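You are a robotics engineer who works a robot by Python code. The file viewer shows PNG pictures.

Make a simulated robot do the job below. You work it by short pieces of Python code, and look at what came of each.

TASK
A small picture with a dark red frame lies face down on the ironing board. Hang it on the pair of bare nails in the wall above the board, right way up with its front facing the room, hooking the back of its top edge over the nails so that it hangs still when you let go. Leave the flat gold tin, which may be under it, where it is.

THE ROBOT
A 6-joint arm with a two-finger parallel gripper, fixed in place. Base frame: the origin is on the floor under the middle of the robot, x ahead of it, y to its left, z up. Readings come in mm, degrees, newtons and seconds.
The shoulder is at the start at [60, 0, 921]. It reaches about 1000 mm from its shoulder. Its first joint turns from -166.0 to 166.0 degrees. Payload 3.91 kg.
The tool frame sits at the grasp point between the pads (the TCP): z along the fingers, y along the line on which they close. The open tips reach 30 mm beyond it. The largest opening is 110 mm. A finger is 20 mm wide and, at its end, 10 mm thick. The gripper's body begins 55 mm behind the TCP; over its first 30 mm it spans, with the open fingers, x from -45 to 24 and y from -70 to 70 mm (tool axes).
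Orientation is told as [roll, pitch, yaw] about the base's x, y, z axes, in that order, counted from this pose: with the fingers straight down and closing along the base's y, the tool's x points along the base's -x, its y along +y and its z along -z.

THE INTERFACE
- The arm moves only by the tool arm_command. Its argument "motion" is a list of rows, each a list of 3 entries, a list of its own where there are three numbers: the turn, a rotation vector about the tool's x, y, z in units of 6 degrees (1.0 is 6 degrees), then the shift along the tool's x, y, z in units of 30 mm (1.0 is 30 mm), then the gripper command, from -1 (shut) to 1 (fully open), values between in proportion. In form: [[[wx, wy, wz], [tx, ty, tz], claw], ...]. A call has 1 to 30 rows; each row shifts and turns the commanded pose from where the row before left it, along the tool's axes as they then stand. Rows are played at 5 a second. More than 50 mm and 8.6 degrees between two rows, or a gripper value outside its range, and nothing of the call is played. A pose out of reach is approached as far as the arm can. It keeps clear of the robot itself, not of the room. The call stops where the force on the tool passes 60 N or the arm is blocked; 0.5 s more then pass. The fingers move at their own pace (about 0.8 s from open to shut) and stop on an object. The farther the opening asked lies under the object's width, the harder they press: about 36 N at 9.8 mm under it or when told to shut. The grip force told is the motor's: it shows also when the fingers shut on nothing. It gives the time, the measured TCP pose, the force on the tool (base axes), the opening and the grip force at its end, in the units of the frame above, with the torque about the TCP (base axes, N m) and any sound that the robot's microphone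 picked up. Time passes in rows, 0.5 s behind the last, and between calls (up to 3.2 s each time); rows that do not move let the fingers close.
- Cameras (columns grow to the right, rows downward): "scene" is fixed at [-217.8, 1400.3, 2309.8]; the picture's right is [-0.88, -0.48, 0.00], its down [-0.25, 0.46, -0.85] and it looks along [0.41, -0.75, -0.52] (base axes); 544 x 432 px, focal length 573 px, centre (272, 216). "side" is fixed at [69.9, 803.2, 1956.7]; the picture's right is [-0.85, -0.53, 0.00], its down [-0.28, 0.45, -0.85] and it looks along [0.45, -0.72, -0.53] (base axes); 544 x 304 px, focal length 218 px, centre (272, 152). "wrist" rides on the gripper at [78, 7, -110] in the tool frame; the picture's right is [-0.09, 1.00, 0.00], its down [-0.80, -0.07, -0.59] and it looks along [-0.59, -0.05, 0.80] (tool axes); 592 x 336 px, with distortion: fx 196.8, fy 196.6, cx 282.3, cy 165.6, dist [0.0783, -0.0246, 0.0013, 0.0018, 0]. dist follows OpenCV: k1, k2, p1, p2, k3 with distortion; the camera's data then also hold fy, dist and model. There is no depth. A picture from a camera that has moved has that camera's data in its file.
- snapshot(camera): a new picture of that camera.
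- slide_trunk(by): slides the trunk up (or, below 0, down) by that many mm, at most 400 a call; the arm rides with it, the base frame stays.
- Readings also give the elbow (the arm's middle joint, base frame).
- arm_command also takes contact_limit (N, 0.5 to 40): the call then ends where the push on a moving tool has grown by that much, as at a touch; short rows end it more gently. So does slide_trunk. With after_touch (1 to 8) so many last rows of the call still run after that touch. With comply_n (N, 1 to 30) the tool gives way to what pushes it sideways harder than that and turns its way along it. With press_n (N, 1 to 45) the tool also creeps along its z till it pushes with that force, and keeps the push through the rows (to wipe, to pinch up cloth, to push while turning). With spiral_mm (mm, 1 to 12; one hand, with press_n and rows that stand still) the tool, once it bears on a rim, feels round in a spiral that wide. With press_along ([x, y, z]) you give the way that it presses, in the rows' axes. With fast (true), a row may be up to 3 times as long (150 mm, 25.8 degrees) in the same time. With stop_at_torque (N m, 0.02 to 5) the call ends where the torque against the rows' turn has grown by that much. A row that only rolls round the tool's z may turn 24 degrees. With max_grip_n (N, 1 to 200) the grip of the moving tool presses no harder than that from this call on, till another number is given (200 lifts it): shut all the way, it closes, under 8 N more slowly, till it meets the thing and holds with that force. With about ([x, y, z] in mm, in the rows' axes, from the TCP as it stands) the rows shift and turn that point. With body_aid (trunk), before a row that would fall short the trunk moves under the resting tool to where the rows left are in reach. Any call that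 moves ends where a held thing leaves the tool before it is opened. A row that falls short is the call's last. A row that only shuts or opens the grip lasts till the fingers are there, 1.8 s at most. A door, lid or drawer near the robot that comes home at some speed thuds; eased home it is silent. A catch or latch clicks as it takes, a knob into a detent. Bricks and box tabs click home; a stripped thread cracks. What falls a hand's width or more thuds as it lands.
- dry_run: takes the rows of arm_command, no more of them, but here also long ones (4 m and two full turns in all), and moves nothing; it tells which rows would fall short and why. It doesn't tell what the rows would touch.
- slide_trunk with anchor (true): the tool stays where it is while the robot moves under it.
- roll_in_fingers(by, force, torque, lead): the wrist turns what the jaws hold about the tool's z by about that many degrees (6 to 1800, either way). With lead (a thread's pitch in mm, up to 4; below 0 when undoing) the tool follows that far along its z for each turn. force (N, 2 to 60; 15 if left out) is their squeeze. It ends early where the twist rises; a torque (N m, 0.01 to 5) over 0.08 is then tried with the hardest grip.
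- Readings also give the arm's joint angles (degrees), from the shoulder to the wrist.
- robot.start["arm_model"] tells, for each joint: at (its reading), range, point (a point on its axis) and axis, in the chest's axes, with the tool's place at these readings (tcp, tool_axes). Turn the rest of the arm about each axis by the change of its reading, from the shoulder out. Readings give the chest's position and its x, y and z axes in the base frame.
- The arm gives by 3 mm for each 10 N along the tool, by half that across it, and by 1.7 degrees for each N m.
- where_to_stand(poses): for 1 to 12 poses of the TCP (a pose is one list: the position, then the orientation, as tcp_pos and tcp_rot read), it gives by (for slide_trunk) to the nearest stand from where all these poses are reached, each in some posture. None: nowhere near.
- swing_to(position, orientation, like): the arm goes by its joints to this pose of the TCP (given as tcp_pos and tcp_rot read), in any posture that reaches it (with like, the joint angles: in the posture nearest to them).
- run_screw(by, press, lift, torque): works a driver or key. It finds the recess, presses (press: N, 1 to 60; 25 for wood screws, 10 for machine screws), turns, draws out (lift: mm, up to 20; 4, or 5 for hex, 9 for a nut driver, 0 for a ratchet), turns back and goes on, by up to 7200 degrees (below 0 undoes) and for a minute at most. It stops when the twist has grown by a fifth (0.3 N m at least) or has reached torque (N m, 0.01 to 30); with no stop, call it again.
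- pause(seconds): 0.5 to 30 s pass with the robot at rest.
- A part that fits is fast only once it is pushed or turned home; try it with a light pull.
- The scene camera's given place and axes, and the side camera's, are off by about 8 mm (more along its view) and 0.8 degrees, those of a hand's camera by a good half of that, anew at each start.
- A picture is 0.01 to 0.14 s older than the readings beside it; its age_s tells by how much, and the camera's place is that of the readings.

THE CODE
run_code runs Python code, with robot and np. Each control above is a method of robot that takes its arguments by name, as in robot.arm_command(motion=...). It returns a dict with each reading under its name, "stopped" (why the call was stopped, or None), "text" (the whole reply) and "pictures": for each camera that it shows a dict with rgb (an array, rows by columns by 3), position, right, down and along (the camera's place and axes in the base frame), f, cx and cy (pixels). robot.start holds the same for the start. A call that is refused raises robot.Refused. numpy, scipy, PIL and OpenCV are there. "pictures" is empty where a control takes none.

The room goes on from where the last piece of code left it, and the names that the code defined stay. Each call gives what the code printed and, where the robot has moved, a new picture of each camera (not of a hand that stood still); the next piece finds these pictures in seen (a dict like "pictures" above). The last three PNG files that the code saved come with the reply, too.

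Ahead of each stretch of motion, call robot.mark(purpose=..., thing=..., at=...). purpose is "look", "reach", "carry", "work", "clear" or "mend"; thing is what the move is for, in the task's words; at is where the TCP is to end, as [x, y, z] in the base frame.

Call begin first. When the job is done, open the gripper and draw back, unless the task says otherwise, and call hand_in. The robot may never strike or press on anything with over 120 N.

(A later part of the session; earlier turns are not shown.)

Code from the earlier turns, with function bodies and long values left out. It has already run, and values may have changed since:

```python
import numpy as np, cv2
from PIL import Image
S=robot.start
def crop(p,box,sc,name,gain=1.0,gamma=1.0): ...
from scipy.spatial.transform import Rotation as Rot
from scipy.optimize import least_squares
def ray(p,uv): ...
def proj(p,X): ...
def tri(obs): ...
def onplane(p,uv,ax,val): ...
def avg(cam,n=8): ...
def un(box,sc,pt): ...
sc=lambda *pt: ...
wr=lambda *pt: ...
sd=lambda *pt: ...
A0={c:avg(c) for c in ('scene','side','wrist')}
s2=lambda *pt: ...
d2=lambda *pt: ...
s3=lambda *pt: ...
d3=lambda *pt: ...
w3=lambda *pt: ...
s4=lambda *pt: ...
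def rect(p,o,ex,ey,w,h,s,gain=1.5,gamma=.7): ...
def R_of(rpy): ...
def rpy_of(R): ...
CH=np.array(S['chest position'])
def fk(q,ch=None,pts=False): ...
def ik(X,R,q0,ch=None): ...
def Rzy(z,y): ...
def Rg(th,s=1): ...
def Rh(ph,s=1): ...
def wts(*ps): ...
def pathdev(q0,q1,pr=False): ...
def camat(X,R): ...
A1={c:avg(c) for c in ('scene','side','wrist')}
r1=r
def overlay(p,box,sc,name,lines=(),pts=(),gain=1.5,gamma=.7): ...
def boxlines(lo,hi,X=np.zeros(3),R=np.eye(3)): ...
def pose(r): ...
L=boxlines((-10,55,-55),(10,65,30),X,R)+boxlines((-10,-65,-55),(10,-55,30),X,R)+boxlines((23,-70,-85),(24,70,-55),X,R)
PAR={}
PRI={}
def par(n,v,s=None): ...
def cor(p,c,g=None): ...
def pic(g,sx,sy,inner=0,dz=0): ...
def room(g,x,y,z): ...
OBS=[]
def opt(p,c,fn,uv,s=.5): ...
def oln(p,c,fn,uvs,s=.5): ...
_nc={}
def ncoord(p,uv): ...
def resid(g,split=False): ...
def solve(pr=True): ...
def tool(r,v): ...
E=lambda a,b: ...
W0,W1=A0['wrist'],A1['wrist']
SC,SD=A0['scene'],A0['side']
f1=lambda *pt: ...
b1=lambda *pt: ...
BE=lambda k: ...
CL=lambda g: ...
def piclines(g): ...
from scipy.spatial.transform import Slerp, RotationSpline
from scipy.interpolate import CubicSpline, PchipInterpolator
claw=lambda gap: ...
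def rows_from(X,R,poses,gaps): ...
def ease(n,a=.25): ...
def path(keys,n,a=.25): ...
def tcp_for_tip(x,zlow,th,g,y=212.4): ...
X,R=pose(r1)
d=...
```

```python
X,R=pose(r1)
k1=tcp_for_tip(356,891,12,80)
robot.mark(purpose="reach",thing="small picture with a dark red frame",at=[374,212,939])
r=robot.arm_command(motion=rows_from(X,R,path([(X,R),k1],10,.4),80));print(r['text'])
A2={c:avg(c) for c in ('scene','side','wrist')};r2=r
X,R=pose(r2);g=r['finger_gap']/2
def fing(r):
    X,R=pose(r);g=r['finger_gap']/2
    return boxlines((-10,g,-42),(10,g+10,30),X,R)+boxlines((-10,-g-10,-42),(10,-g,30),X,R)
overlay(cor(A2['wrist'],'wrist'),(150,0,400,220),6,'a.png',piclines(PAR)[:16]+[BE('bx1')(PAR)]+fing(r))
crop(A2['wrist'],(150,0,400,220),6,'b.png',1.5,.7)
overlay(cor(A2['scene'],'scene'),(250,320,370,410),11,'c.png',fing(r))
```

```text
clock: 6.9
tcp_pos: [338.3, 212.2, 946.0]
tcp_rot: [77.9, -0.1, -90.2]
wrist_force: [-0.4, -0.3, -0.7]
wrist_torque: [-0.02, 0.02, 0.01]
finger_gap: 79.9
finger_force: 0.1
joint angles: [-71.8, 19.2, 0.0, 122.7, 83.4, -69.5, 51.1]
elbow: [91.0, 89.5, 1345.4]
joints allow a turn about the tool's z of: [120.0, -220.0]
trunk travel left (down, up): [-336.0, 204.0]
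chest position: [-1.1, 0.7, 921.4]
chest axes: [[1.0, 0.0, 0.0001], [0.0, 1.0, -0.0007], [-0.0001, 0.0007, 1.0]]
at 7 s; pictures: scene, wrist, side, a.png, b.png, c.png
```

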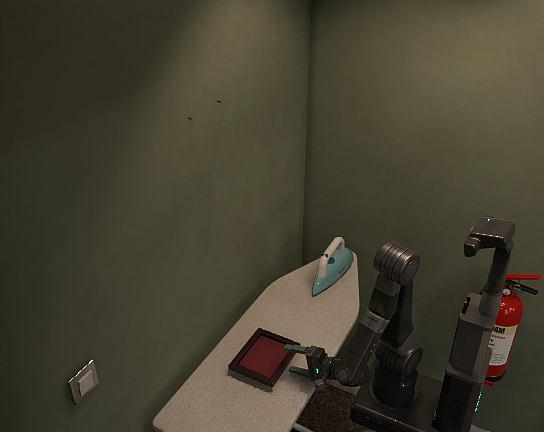

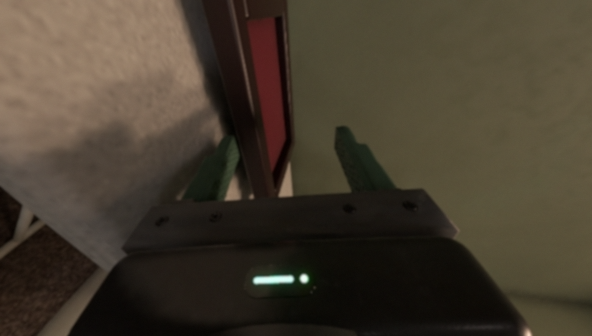

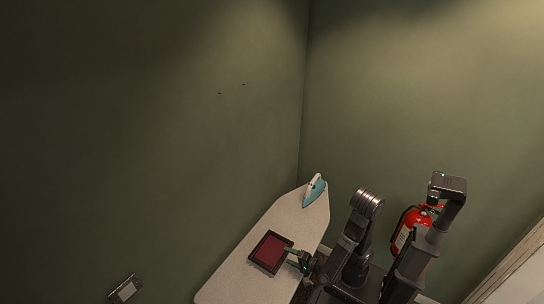

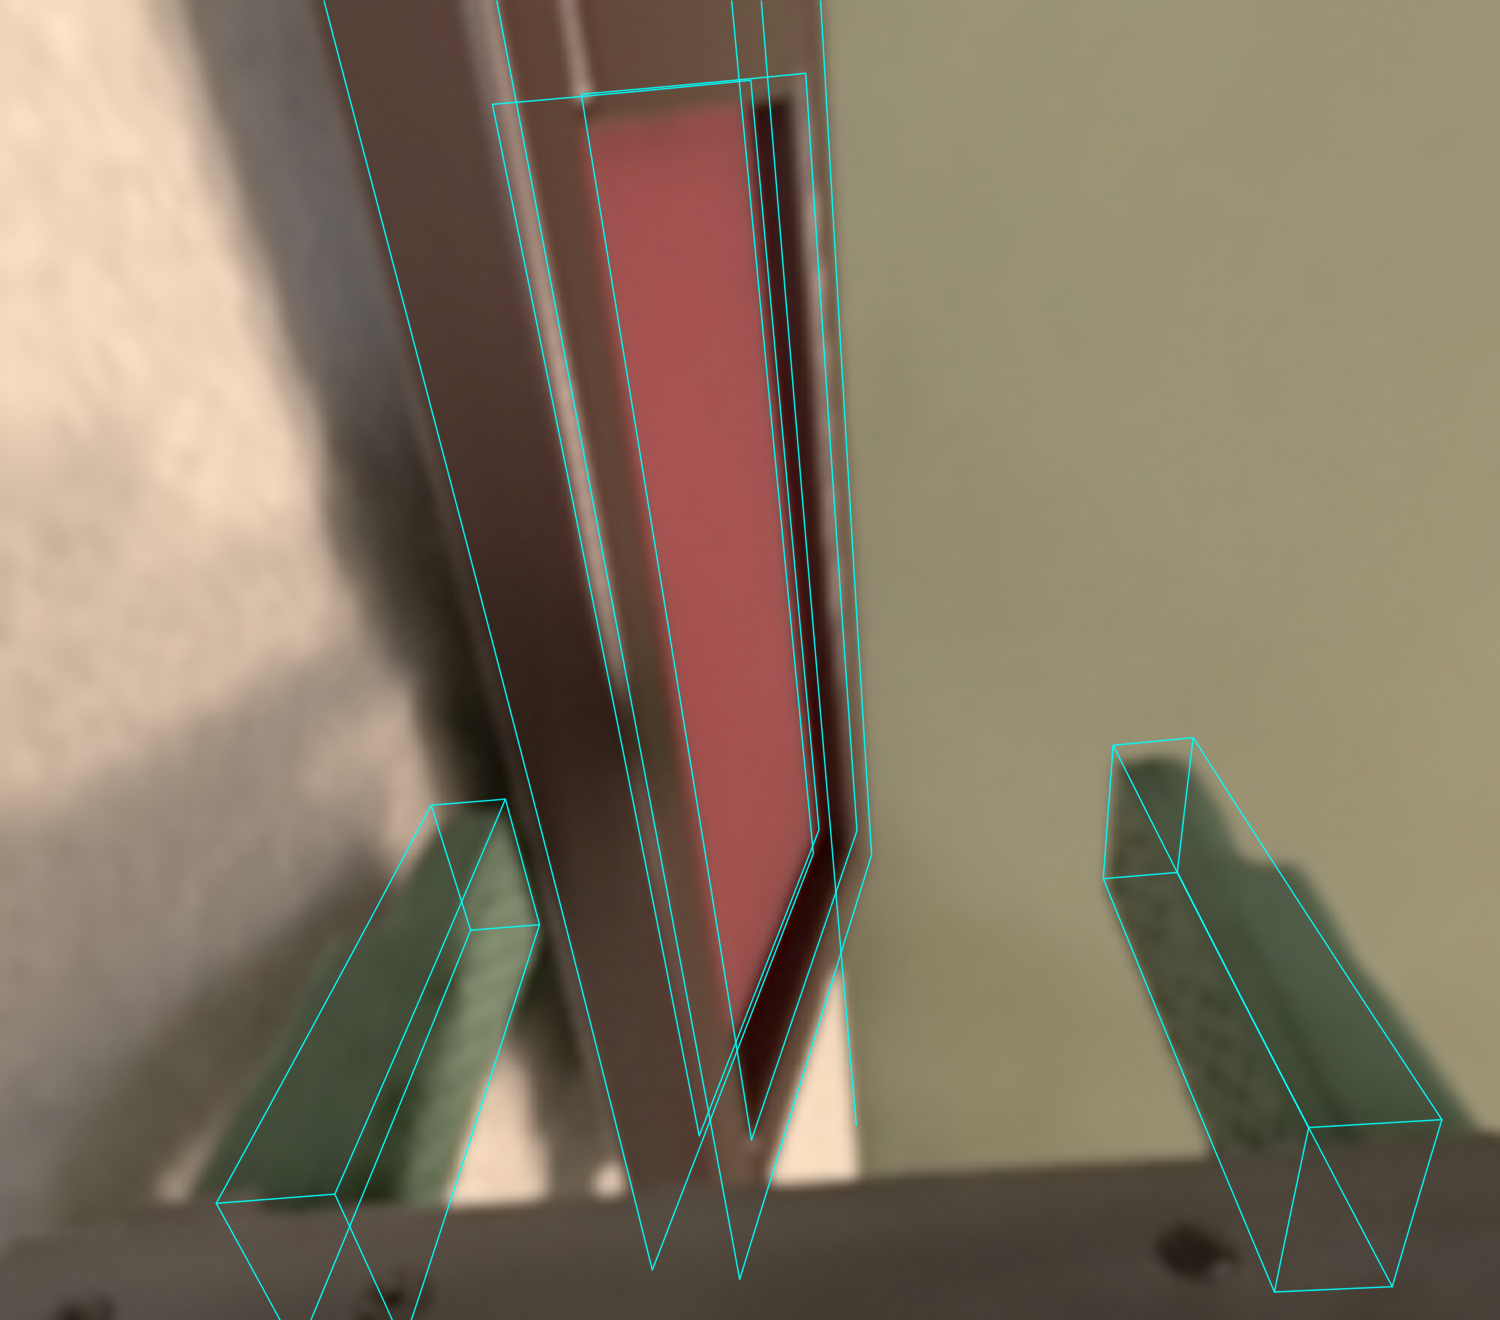

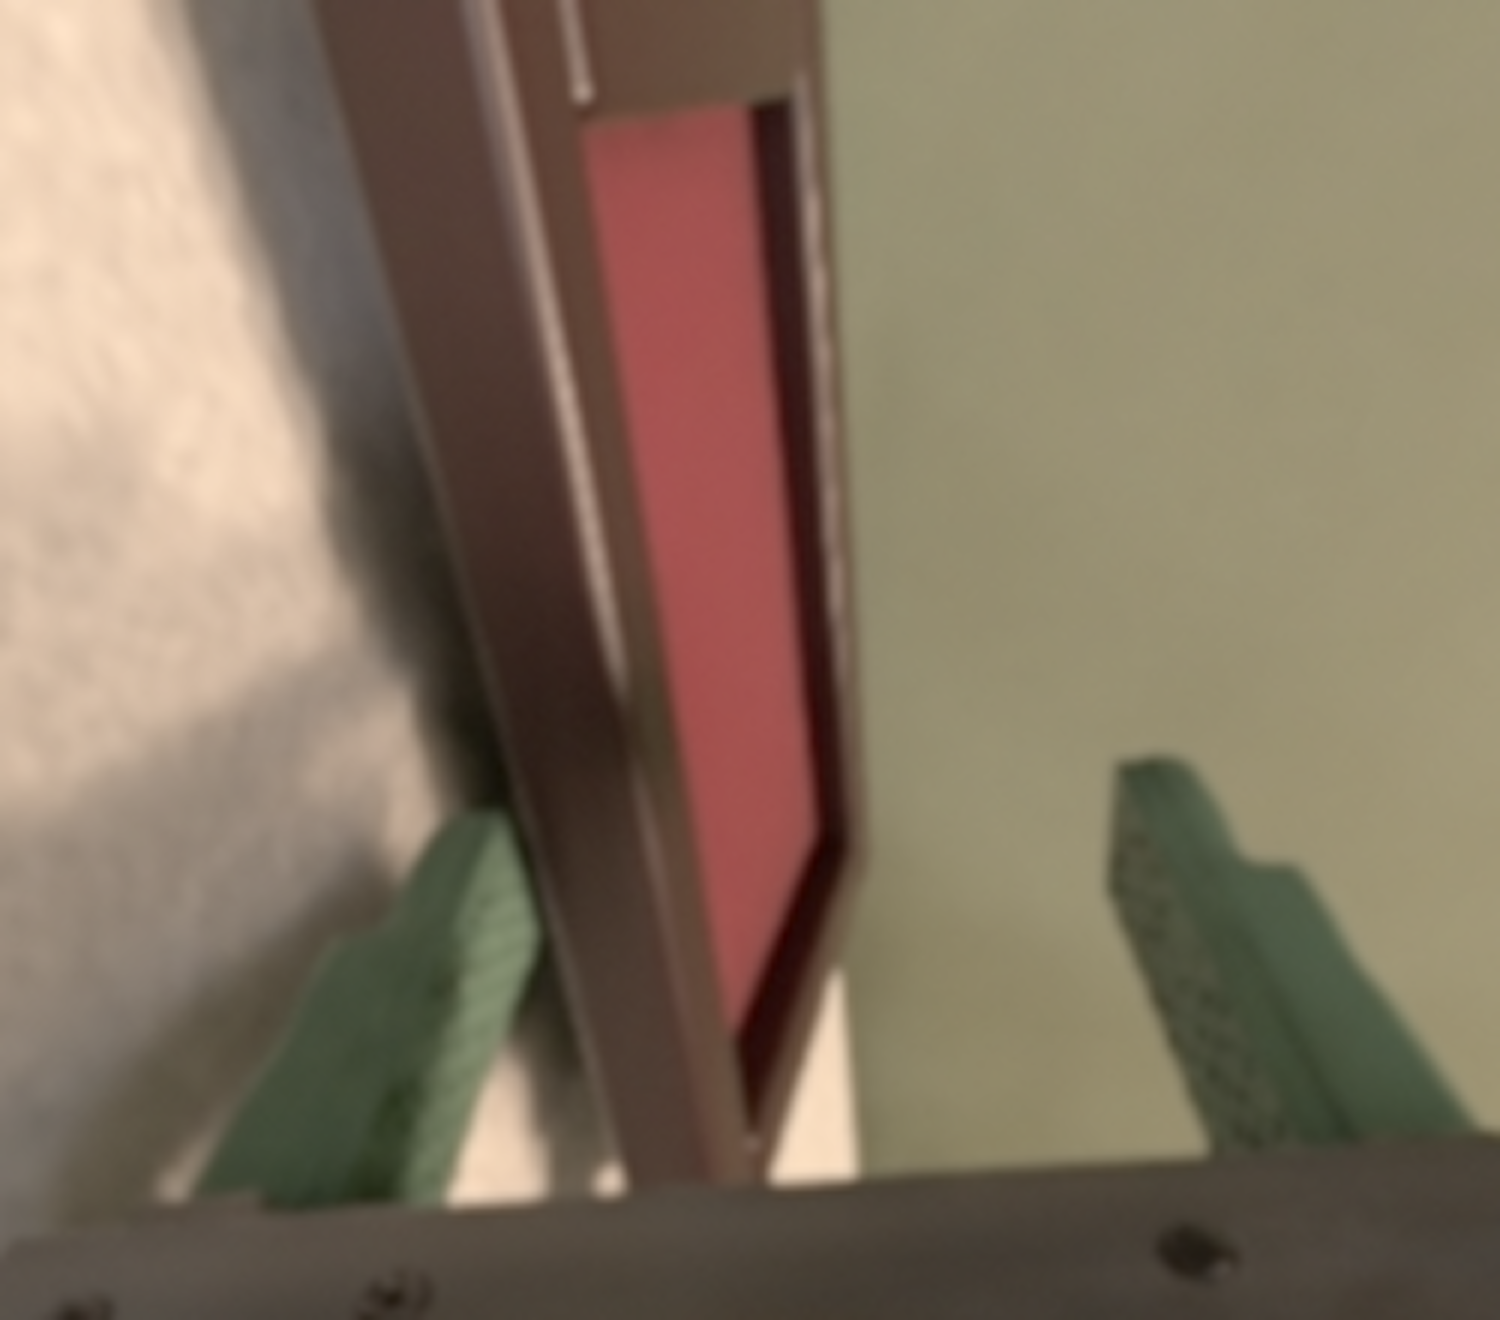

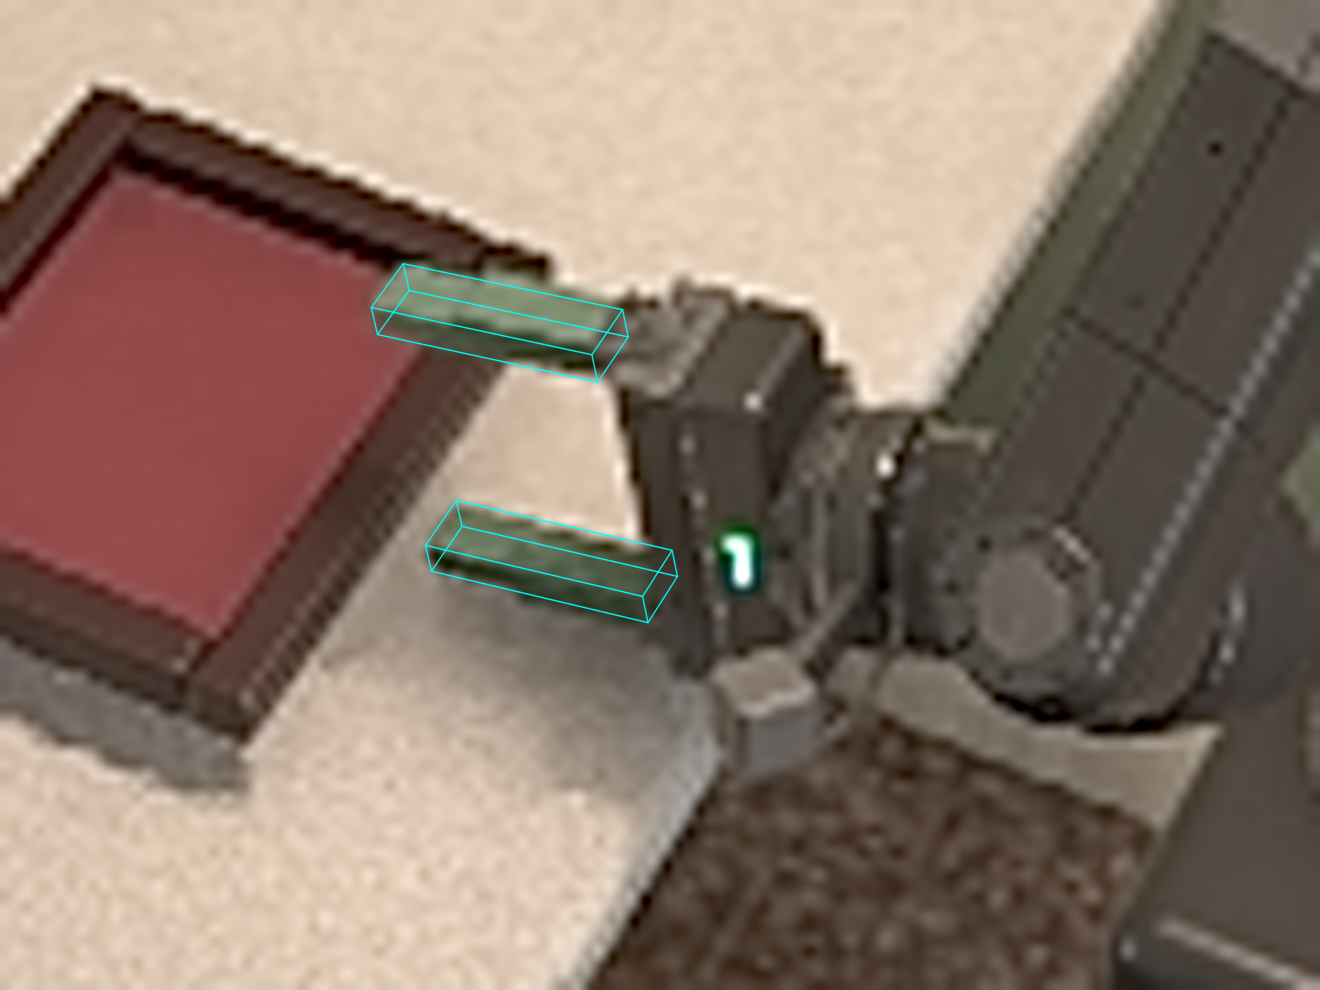

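```python
W2=A2['wrist'];b2=lambda *pt:un((150,0),6,pt)
oln(W2,'wrist',E((-1,-1,0,'T'),(-1,1,0,'T')),[b2(317,20),b2(428,440),b2(527,800),b2(620,1160)])
oln(W2,'wrist',E((-1,-1),(-1,1)),[b2(492,20),b2(590,540)],.8)
oln(W2,'wrist',E((-1,-1,1),(-1,1,1)),[b2(590,200),b2(725,1000)],.8)
oln(W2,'wrist',E((1,-1,1,'D'),(1,1,1,'D')),[b2(752,150),b2(812,780)])
oln(W2,'wrist',E((1,-1),(1,1)),[b2(828,100),b2(864,800)])
oln(W2,'wrist',E((-1,1,1),(1,1,1)),[b2(600,122),b2(780,98)],1.5)
oln(W2,'wrist',E((-1,-1),(1,-1)),[b2(830,985),b2(772,1170)])
oln(W2,'wrist',E((-1,-1,1,'D'),(1,-1,1,'D')),[b2(800,865),b2(742,1020)],.8)
oln(W2,'wrist',BE('bx1'),[b2(845,1000),b2(859,1160)])
opt(W2,'wrist',tool(r2,(0,-40,30)),b2(522,871),.7);opt(W2,'wrist',tool(r2,(0,40,30)),b2(1112,822),.7)
solve()
c1,c2=cor(W1,'wrist'),cor(W2,'wrist')
def bp(im):
    g=np.log(im.astype(np.float32).mean(2)+5);return cv2.GaussianBlur(g,(0,0),2.0)-cv2.GaussianBlur(g,(0,0),5)
for z in np.arange(874,889,1.):
    a=rect(c1,(355,285,z),(0,-1,0),(-1,0,0),45,60,2,1,1);b=rect(c2,(355,285,z),(0,-1,0),(-1,0,0),45,60,2,1,1)
    m=cv2.matchTemplate(bp(a),bp(b)[10:-10,10:-10],cv2.TM_CCOEFF_NORMED);i=np.unravel_index(m.argmax(),m.shape)
    print(z,round(float(m[10,10]),2),round(float(m.max()),2),(np.array(i)-10)/2)
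Image.fromarray(np.hstack([rect(c,(400,300,880),(0,-1,0),(-1,0,0),150,160,4) for c in (c1,c2)])).save('a.png')
```

```text
scenet0 2.05±5.14; scener0 -0.42±0.16; scenet1 2.02±5.45; scener1 0.22±0.15; scenet2 -4.06±6.13; scener2 0.20±0.20; sidet0 0.09±4.67; sider0 -0.19±0.24; sidet1 0.38±4.98; sider1 -0.29±0.21; sidet2 0.55±5.78; sider2 0.01±0.23; wristt0 -1.05±0.33; wristr0 -0.20±0.15; wristt1 -0.49±0.57; wristr1 -0.31±0.05; wristt2 -3.93±0.66; wristr2 0.38±0.09; px 451.32±0.90; py 212.02±0.63; pz 915.11±0.47; pyaw 0.14±0.15; H 161.43±0.69; W 199.81±0.69; T 18.10±0.33; B 19.17±0.42; D 10.90±0.46; bz 878.34±1.12; bx0 259.54±2.22; bx1 637.92±1.90; ryaw 0.11±0.23; wx 697.16±54.39; cy -591.04±119.30; ix 450.95±2.82; iy -163.32±2.55; iz 888.85±5.22
rms 0.6046928245251959
0 wrist p [218.5  146.62] [ 2.15 -0.04]
874.0 0.07 0.21 [1.  3.5]
875.0 0.03 0.2 [1. 4.]
876.0 0.01 0.19 [1. 5.]
877.0 -0.0 0.17 [0.5 5. ]
878.0 -0.0 0.15 [0. 5.]
879.0 0.0 0.12 [-0.5  5. ]
880.0 0.0 0.1 [-5.   4.5]
881.0 -0.0 0.09 [-5.  5.]
882.0 -0.01 0.08 [ 1. -5.]
883.0 -0.02 0.08 [ 1.5 -5. ]
884.0 -0.03 0.1 [ 5. -5.]
885.0 -0.03 0.11 [ 5.  -4.5]
886.0 -0.03 0.13 [ 5.  -3.5]
887.0 -0.01 0.14 [ 5. -3.]
888.0 0.01 0.14 [ 5. -2.]
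at 7 s; pictures: a.png
```

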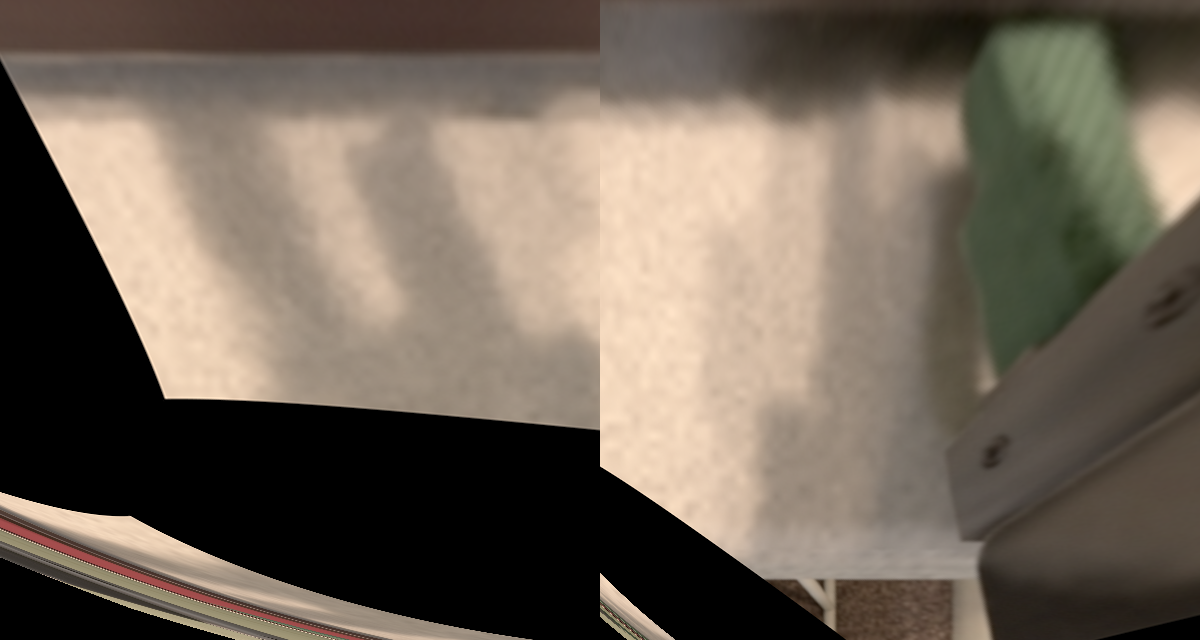

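```python
def bp(im,a=.8,b=2.2):
    g=np.log(im.astype(np.float32).mean(2)+5);return cv2.GaussianBlur(g,(0,0),a)-cv2.GaussianBlur(g,(0,0),b)
for z in np.arange(874,889,1.):
    a=rect(c1,(364,290,z),(0,-1,0),(-1,0,0),72,60,2,1.2,1);b=rect(c2,(364,290,z),(0,-1,0),(-1,0,0),72,60,2,1.2,1)
    ma=cv2.erode((a.mean(2)>40).astype(np.uint8),np.ones((19,19),np.uint8))
    m=cv2.matchTemplate(bp(b),(bp(a)*ma)[10:-10,10:-10],cv2.TM_CCOEFF_NORMED);i=np.unravel_index(m.argmax(),m.shape)
    print(z,round(float(m[10,10]),2),round(float(m.max()),2),(np.array(i)-10)/2)
```

```text
874.0 -0.03 0.62 [-1.5  4.5]
875.0 -0.07 0.64 [-1.  4.]
876.0 -0.16 0.64 [-0.5  3.5]
877.0 -0.19 0.62 [0. 3.]
878.0 -0.06 0.63 [0. 2.]
879.0 0.16 0.63 [0.5 1.5]
880.0 0.32 0.62 [1. 1.]
881.0 0.26 0.6 [1.5 0. ]
882.0 0.05 0.59 [ 2.  -0.5]
883.0 -0.14 0.56 [ 2.5 -1. ]
884.0 -0.17 0.53 [ 3.  -1.5]
885.0 -0.1 0.5 [ 3.  -2.5]
886.0 -0.0 0.47 [ 3.5 -3. ]
887.0 0.06 0.43 [ 4.  -3.5]
888.0 0.09 0.38 [ 4.5 -4. ]
at 7 s; pictures: none, as the robot has not moved
```

```python
X,R=pose(r2)
ps=[tcp_for_tip(x,z,12,80,212.1) for x,z in [(359,887.5),(361.5,884),(365,882),(370,881.5),(375,881.5),(380,881.5),(385,881.5),(389,881.5),(391.5,881.5)]]
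r=robot.arm_command(motion=rows_from(X,R,ps,80),contact_limit=3);print(r['text']);print(ps[-1][0])
A3={c:avg(c,4) for c in ('scene','wrist')};r3=r
overlay(cor(A3['wrist'],'wrist'),(130,0,400,220),5,'a.png',piclines(PAR)[:16]+fing(r))
overlay(cor(A3['scene'],'scene'),(220,320,350,410),9,'c.png',fing(r)+piclines(PAR)[:16:4])
```

```text
clock: 9.0
tcp_pos: [371.6, 212.6, 935.4]
tcp_rot: [77.9, -0.1, -90.2]
wrist_force: [-0.5, 0.0, 0.3]
wrist_torque: [0.01, -0.01, 0.01]
finger_gap: 79.9
finger_force: 0.0
joint angles: [-65.8, 22.6, 0.0, 121.3, 77.5, -66.2, 53.8]
elbow: [107.3, 109.3, 1336.1]
joints allow a turn about the tool's z of: [110.0, -220.0]
trunk travel left (down, up): [-336.0, 204.0]
chest position: [-1.0, 0.9, 921.4]
chest axes: [[1.0, 0.0, -0.0001], [0.0, 1.0, -0.0009], [0.0001, 0.0009, 1.0]]
[372.55 212.1  936.64]
at 9 s; pictures: scene, wrist, side, a.png, c.png
```

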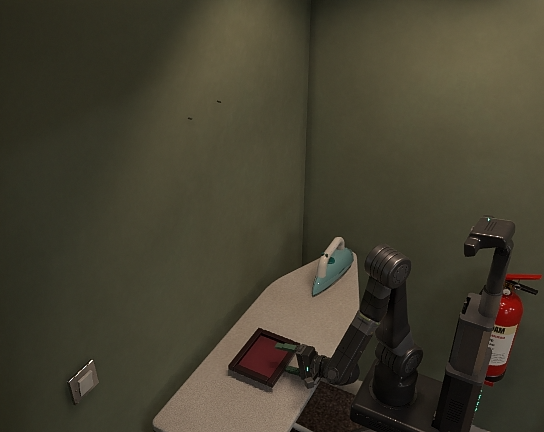

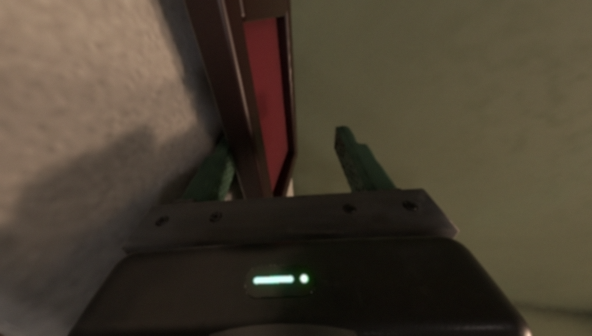

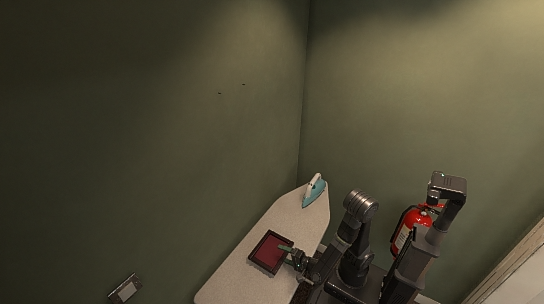

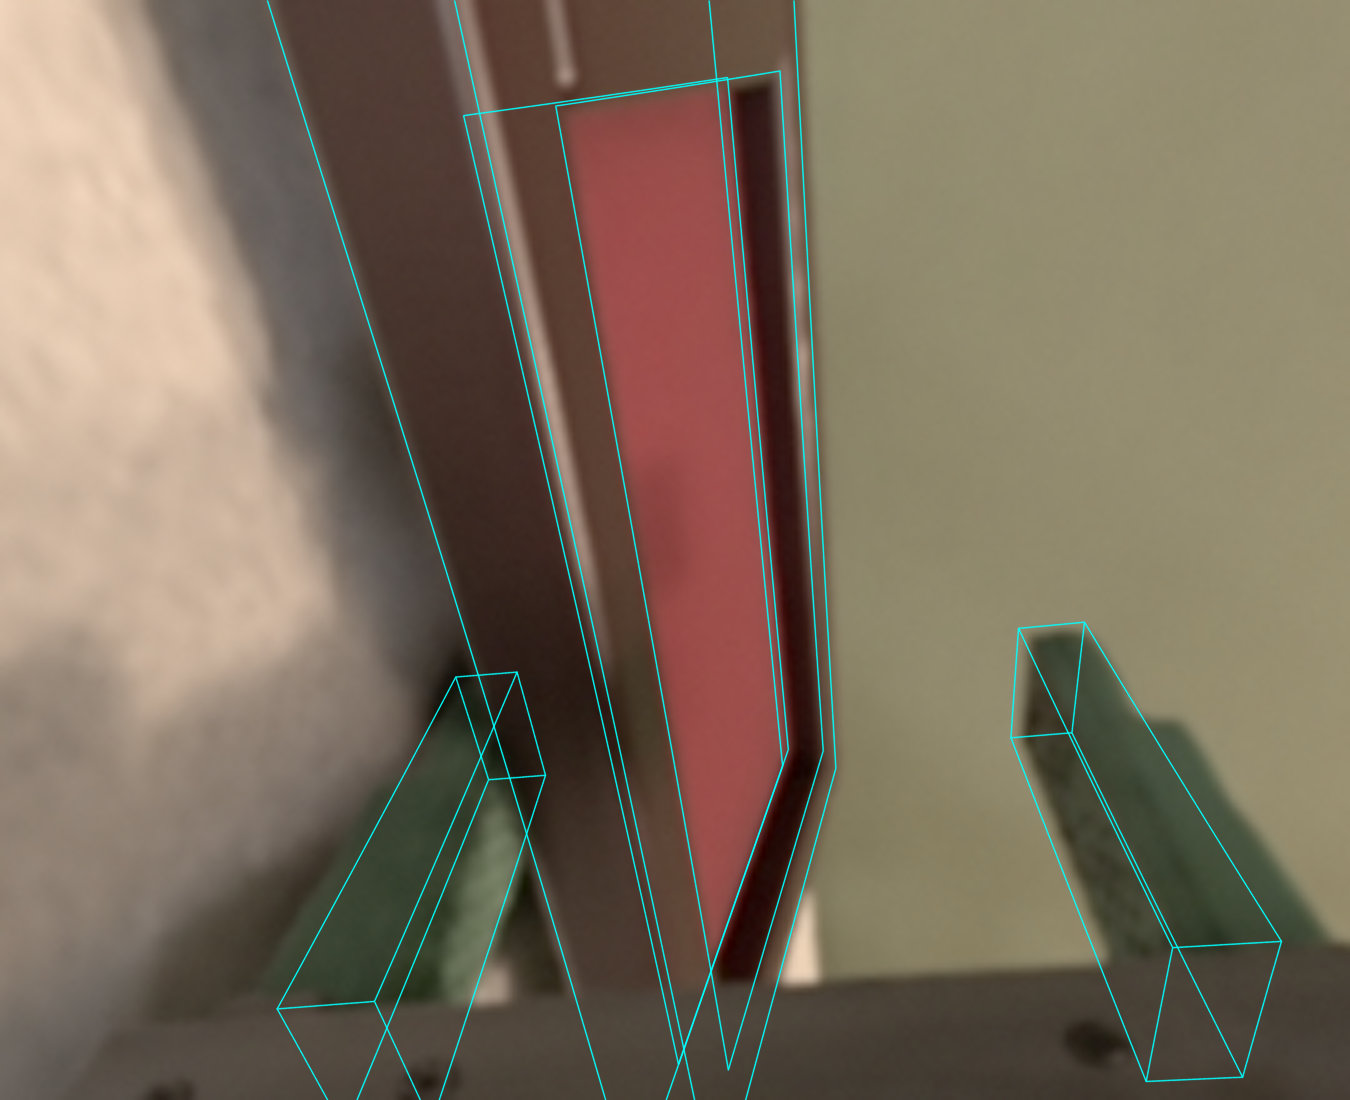

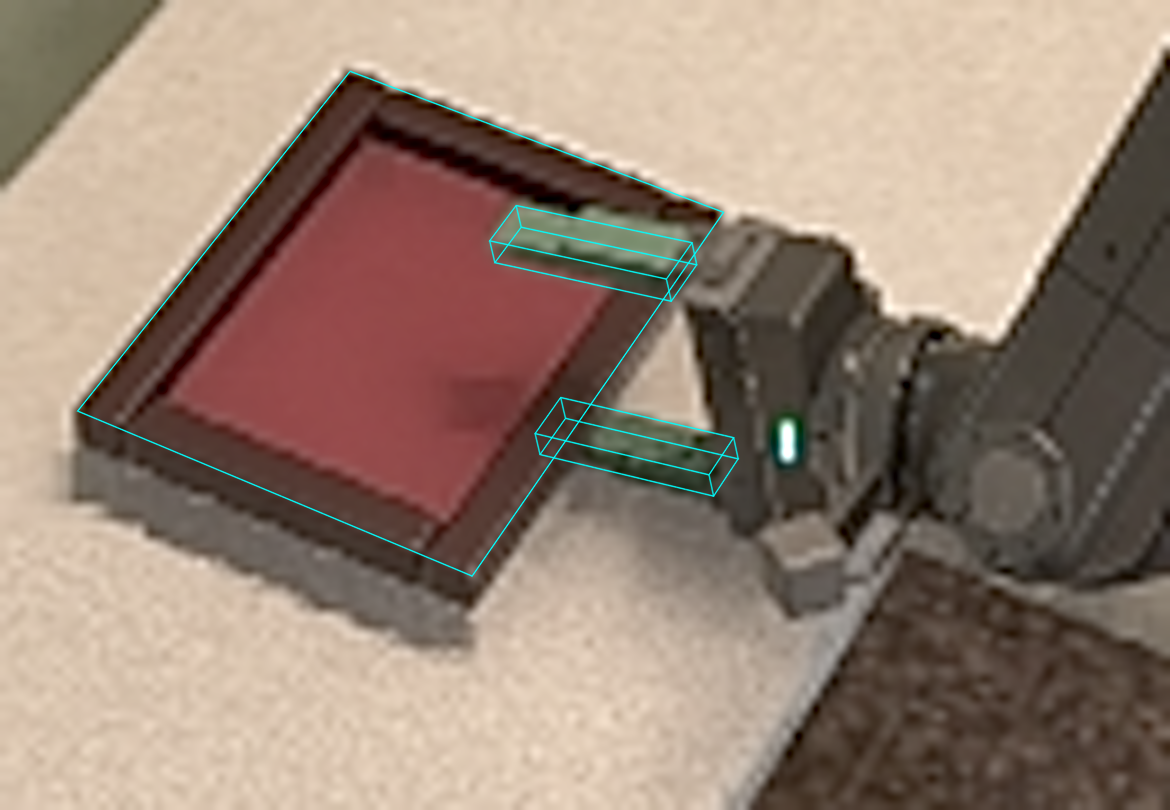

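```python
X,R=pose(r3)
gs=[70,59,48,38,29,20,0,0]
ps=[(X+np.array([0,0,4.])*min(1,(i+1)/5),R) for i in range(len(gs))]
r=robot.arm_command(motion=rows_from(X,R,ps,gs));print(r['text'])
A4={c:avg(c,4) for c in ('scene','wrist')};r4=r
overlay(cor(A4['wrist'],'wrist'),(170,0,400,220),5,'a.png',fing(r))
overlay(cor(A4['scene'],'scene'),(220,320,350,410),9,'c.png',fing(r)+piclines(PAR)[:16:4])
```

```text
clock: 12.6
tcp_pos: [371.3, 211.9, 939.4]
tcp_rot: [77.8, -0.2, -90.2]
wrist_force: [0.5, 0.4, 0.5]
mean force: [-0.13, 0.15, 0.08]
wrist_torque: [0.02, 0.2, 0.03]
finger_gap: 20.3
finger_force: 35.3
joint angles: [-65.6, 21.7, 0.0, 121.2, 77.8, -65.8, 52.8]
elbow: [106.0, 104.1, 1340.4]
joints allow a turn about the tool's z of: [120.0, -220.0]
trunk travel left (down, up): [-336.0, 204.0]
chest position: [-0.9, 0.9, 921.4]
chest axes: [[1.0, 0.0, -0.0001], [0.0, 1.0, -0.0009], [0.0001, 0.0009, 1.0]]
at 13 s; pictures: scene, wrist, side, a.png, c.png
```

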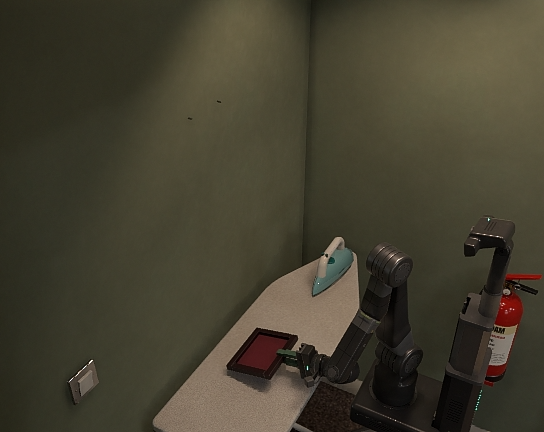

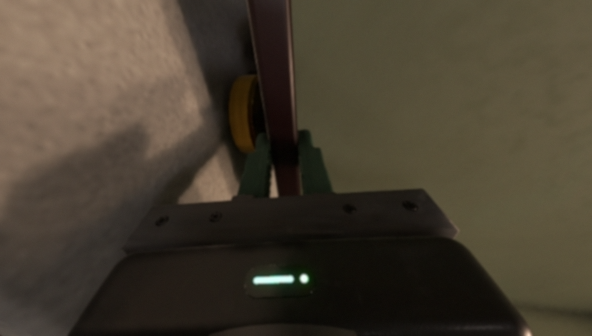

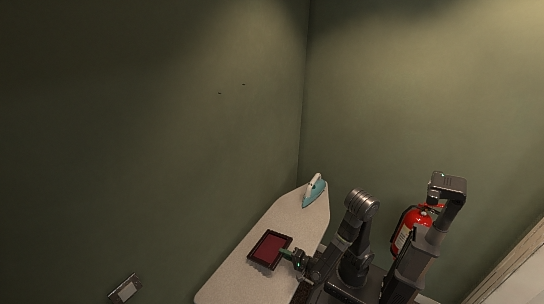

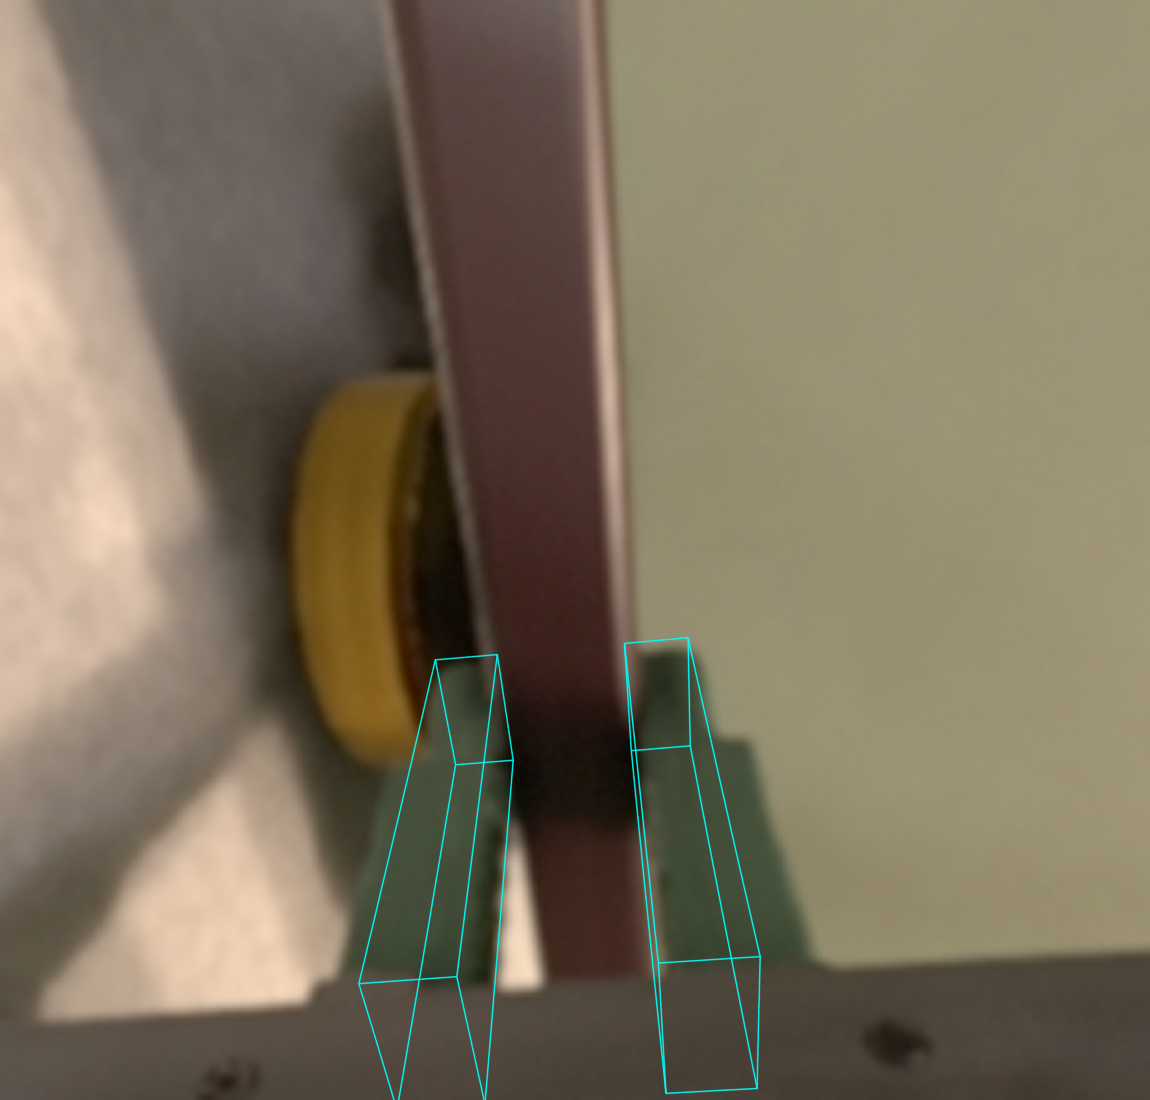

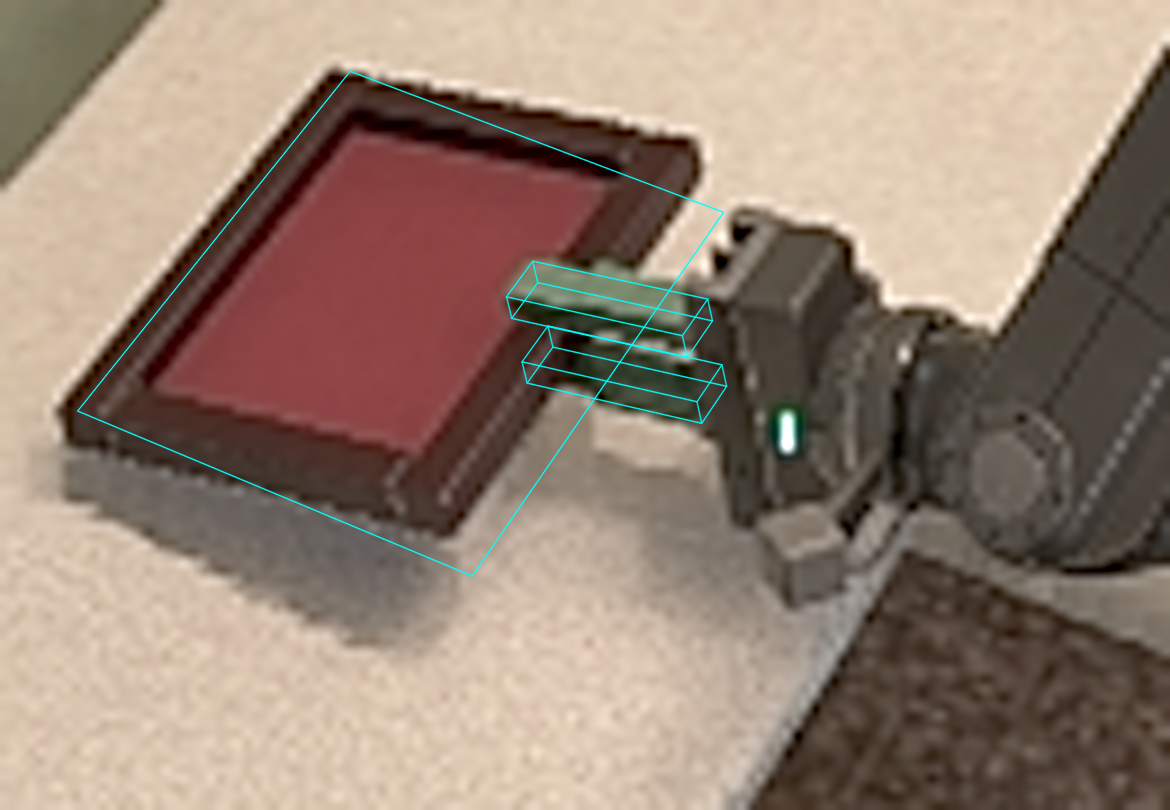

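```python
Rz=lambda a:Rot.from_euler('z',a,degrees=True).as_matrix()
X,R=pose(r4)
keys=[(X,R),((378,212,1040),Rg(8)),((420,205,1230),Rg(-30)),((465,190,1380),Rg(-58)@Rz(-30)),((520,170,1490),Rg(-72)@Rz(-110)),((560,155,1550),Rh(15))]
ps=path(keys,27,.1)+[(np.array([625,155,1585.]),Rh(15)),(np.array([625,155,1565.]),Rh(15)),(np.array([600,155,1520.]),Rh(15))]
print(robot.dry_run(motion=rows_from(X,R,ps,0))['text'])
for dz in (0,120):
    q=r4['joint angles'];print('trunk',dz)
    for Y,Q in ps[5::3]+ps[-3:]:
        q,e=ik(Y,Q,q,CH+[0,0,dz]);Lk=fk(q,CH+[0,0,dz],True)[2];print(Y,q,'wrist',Lk[5])
for z in (1540,1560,1580): print(z,wts(((625,155,z),Rh(15))))
```

```text
every row is in reach
trunk 0
[ 413.39  206.41 1205.27] [-59.07   2.05   0.   109.91  54.79 -73.14  35.3 ] wrist [ 225.87  205.08 1122.45]
[ 447.78  196.33 1329.5 ] [-47.87   6.1    0.   100.28  29.98 -78.83  28.65] wrist [ 314.84  198.84 1173.47]
[ 475.37  186.34 1404.33] [-39.43   9.52   0.    90.57  17.01 -78.24   8.35] wrist [ 380.44  184.02 1222.65]
[ 496.09  178.85 1447.72] [-34.88  12.32   0.    82.83  11.55 -76.82 -16.56] wrist [ 420.76  174.8  1257.1 ]
[ 514.35  172.1  1480.43] [-32.3   14.65   0.    75.76  10.   -74.57 -44.29] wrist [ 448.84  171.04 1286.18]
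[ 532.31  165.43 1510.32] [-30.16  16.89   0.    68.81   9.23 -71.38 -72.46] wrist [ 472.8   166.66 1314.15]
[ 549.2   159.1  1535.89] [ -28.18   19.06    0.     62.45    8.32  -67.94 -100.32] wrist [ 493.68  160.33 1338.55]
[ 560.  155. 1550.] [ -26.85   20.57    0.     58.58    7.41  -65.89 -119.09] wrist [ 507.02  155.   1351.97]
[ 600.  155. 1520.] [ -24.81   25.87    0.     56.32    6.75  -68.65 -116.53] wrist [ 547.01  155.   1321.97]
[ 625.  155. 1585.] [ -23.67   30.2     0.     39.76    7.22  -56.37 -116.96] wrist [ 572.01  155.   1386.97]
[ 625.  155. 1565.] [ -23.67   29.71    0.     43.71    6.96  -59.81 -116.46] wrist [ 572.01  155.   1366.97]
[ 600.  155. 1520.] [ -24.81   25.87    0.     56.32    6.75  -68.65 -116.53] wrist [ 547.01  155.   1321.97]
trunk 120
[ 413.39  206.41 1205.27] [-59.67  20.4    0.   119.02  51.89 -90.13  57.19] wrist [ 225.86  205.04 1122.46]
[ 447.78  196.33 1329.5 ] [-47.91  18.74   0.   110.4   29.75 -98.65  39.9 ] wrist [ 314.84  198.83 1173.47]
[ 475.37  186.34 1404.33] [-39.46  18.52   0.   102.05  16.82 -97.85  14.26] wrist [ 380.44  184.01 1222.65]
[ 496.09  178.85 1447.72] [-34.9   19.23   0.    95.34  11.31 -95.87 -12.74] wrist [ 420.76  174.79 1257.1 ]
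[ 514.35  172.1  1480.43] [-32.32  20.02   0.    89.26   9.65 -93.17 -41.09] wrist [ 448.84  171.03 1286.18]
[ 532.31  165.43 1510.32] [-30.19  20.87   0.    83.42   8.75 -89.75 -69.55] wrist [ 472.79  166.65 1314.16]
[ 549.2   159.1  1535.89] [-28.2   21.85   0.    78.18   7.73 -86.28 -97.7 ] wrist [ 493.68  160.32 1338.55]
[ 560.  155. 1550.] [ -26.87   22.69    0.     75.01    6.8   -84.3  -116.75] wrist [ 507.01  155.   1351.97]
[ 600.  155. 1520.] [ -24.83   28.76    0.     71.52    6.3   -86.63 -114.45] wrist [ 547.01  155.   1321.97]
[ 625.  155. 1585.] [ -23.69   29.82    0.     59.44    6.21  -75.55 -114.52] wrist [ 572.01  155.   1386.97]
[ 625.  155. 1565.] [ -23.7    30.28    0.     61.96    6.14  -78.52 -114.2 ] wrist [ 572.01  155.   1366.97]
[ 600.  155. 1520.] [ -24.83   28.76    0.     71.52    6.3   -86.63 -114.45] wrist [ 547.01  155.   1321.97]
1540 100.0
1560 100.0
1580 200.0
at 13 s; pictures: scene, wrist, side
```

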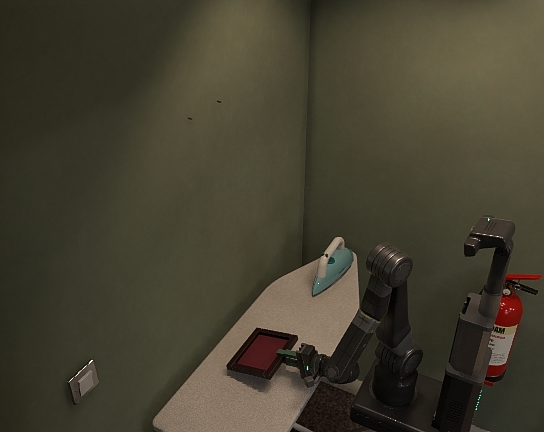

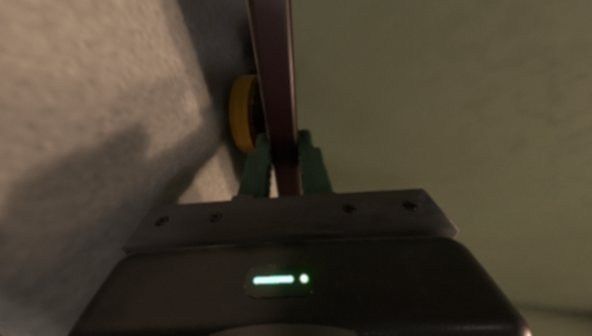

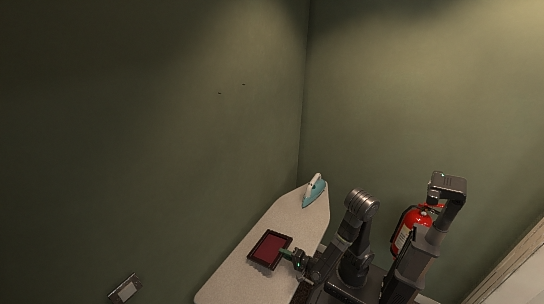

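```python
X,R=pose(r4)
PC=np.array([[x,y,z] for x in(-100,100) for y in(-11,11) for z in(10,172)],float)
kA=(np.array([395,210,1130.]),Rg(-16))
pA=path([(X,R),((375,212,1000),Rg(8)),kA],9,.35)
def mkB(k): return path([k,((420,200,1300),Rg(-52)@Rz(-22)),((455,175,1460),Rg(-72)@Rz(-108)),((550,155,1550),Rh(15))],30,.12)
pB=mkB(kA)
rw=rows_from(X,R,pA+pB,0)
mx=max((Y+PC@Q.T)[:,0].max() for Y,Q in pA+pB);mr=max(np.linalg.norm(w[0])*6 for w in rw);mt=max(np.linalg.norm(w[1])*30 for w in rw)
print(mx,mr,mt)
assert mx<625 and mr<8.55 and mt<50
robot.mark(purpose="carry",thing="small picture with a dark red frame",at=[615,155,1565])
r=robot.arm_command(motion=rows_from(X,R,pA,0));print(r['text']);r5=r
if r['stopped'] is None and 18<r['finger_gap']<23:
    r=robot.arm_command(motion=rows_from(*pose(r),mkB(pose(r)),0));print(r['text']);r6=r
A6={c:avg(c) for c in ('scene','side','wrist')}
crop(A6['scene'],(160,70,300,220),8,'a.png',1.5,.7)
crop(A6['side'],(195,60,305,175),10,'b.png',1.5,.7)
crop(A6['wrist'],(200,0,440,200),6,'c.png',1.5,.7)
```

```text
605.4134023702944 8.170369158887151 32.9550599789314
clock: 14.8
tcp_pos: [393.5, 210.6, 1132.4]
tcp_rot: [106.1, -0.2, -89.6]
wrist_force: [0.0, 0.6, -1.9]
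wrist_torque: [-0.01, 0.15, -0.02]
finger_gap: 20.3
finger_force: 36.0
joint angles: [-63.7, 6.3, 0.0, 115.3, 61.6, -77.2, 38.6]
elbow: [61.3, -3.5, 1352.2]
joints allow a turn about the tool's z of: [130.0, -210.0]
trunk travel left (down, up): [-336.0, 204.0]
chest position: [-1.0, 0.6, 921.4]
chest axes: [[1.0, 0.0, 0.0], [0.0, 1.0, -0.0005], [0.0, 0.0005, 1.0]]
clock: 21.9
tcp_pos: [549.8, 152.2, 1549.2]
tcp_rot: [-164.9, -0.4, 89.8]
wrist_force: [-0.4, -0.7, -2.4]
wrist_torque: [0.03, 0.03, 0.02]
finger_gap: 20.3
finger_force: 36.4
joint angles: [-27.3, 19.0, 0.0, 60.5, 7.8, -66.6, -119.8]
elbow: [145.0, 42.1, 1341.8]
joints allow a turn about the tool's z of: [290.0, -50.0]
trunk travel left (down, up): [-336.0, 204.0]
chest position: [1.2, 0.1, 921.1]
chest axes: [[1.0, 0.0, -0.0008], [0.0, 1.0, -0.0005], [0.0008, 0.0005, 1.0]]
at 22 s; pictures: scene, wrist, side, a.png, b.png, c.png
```

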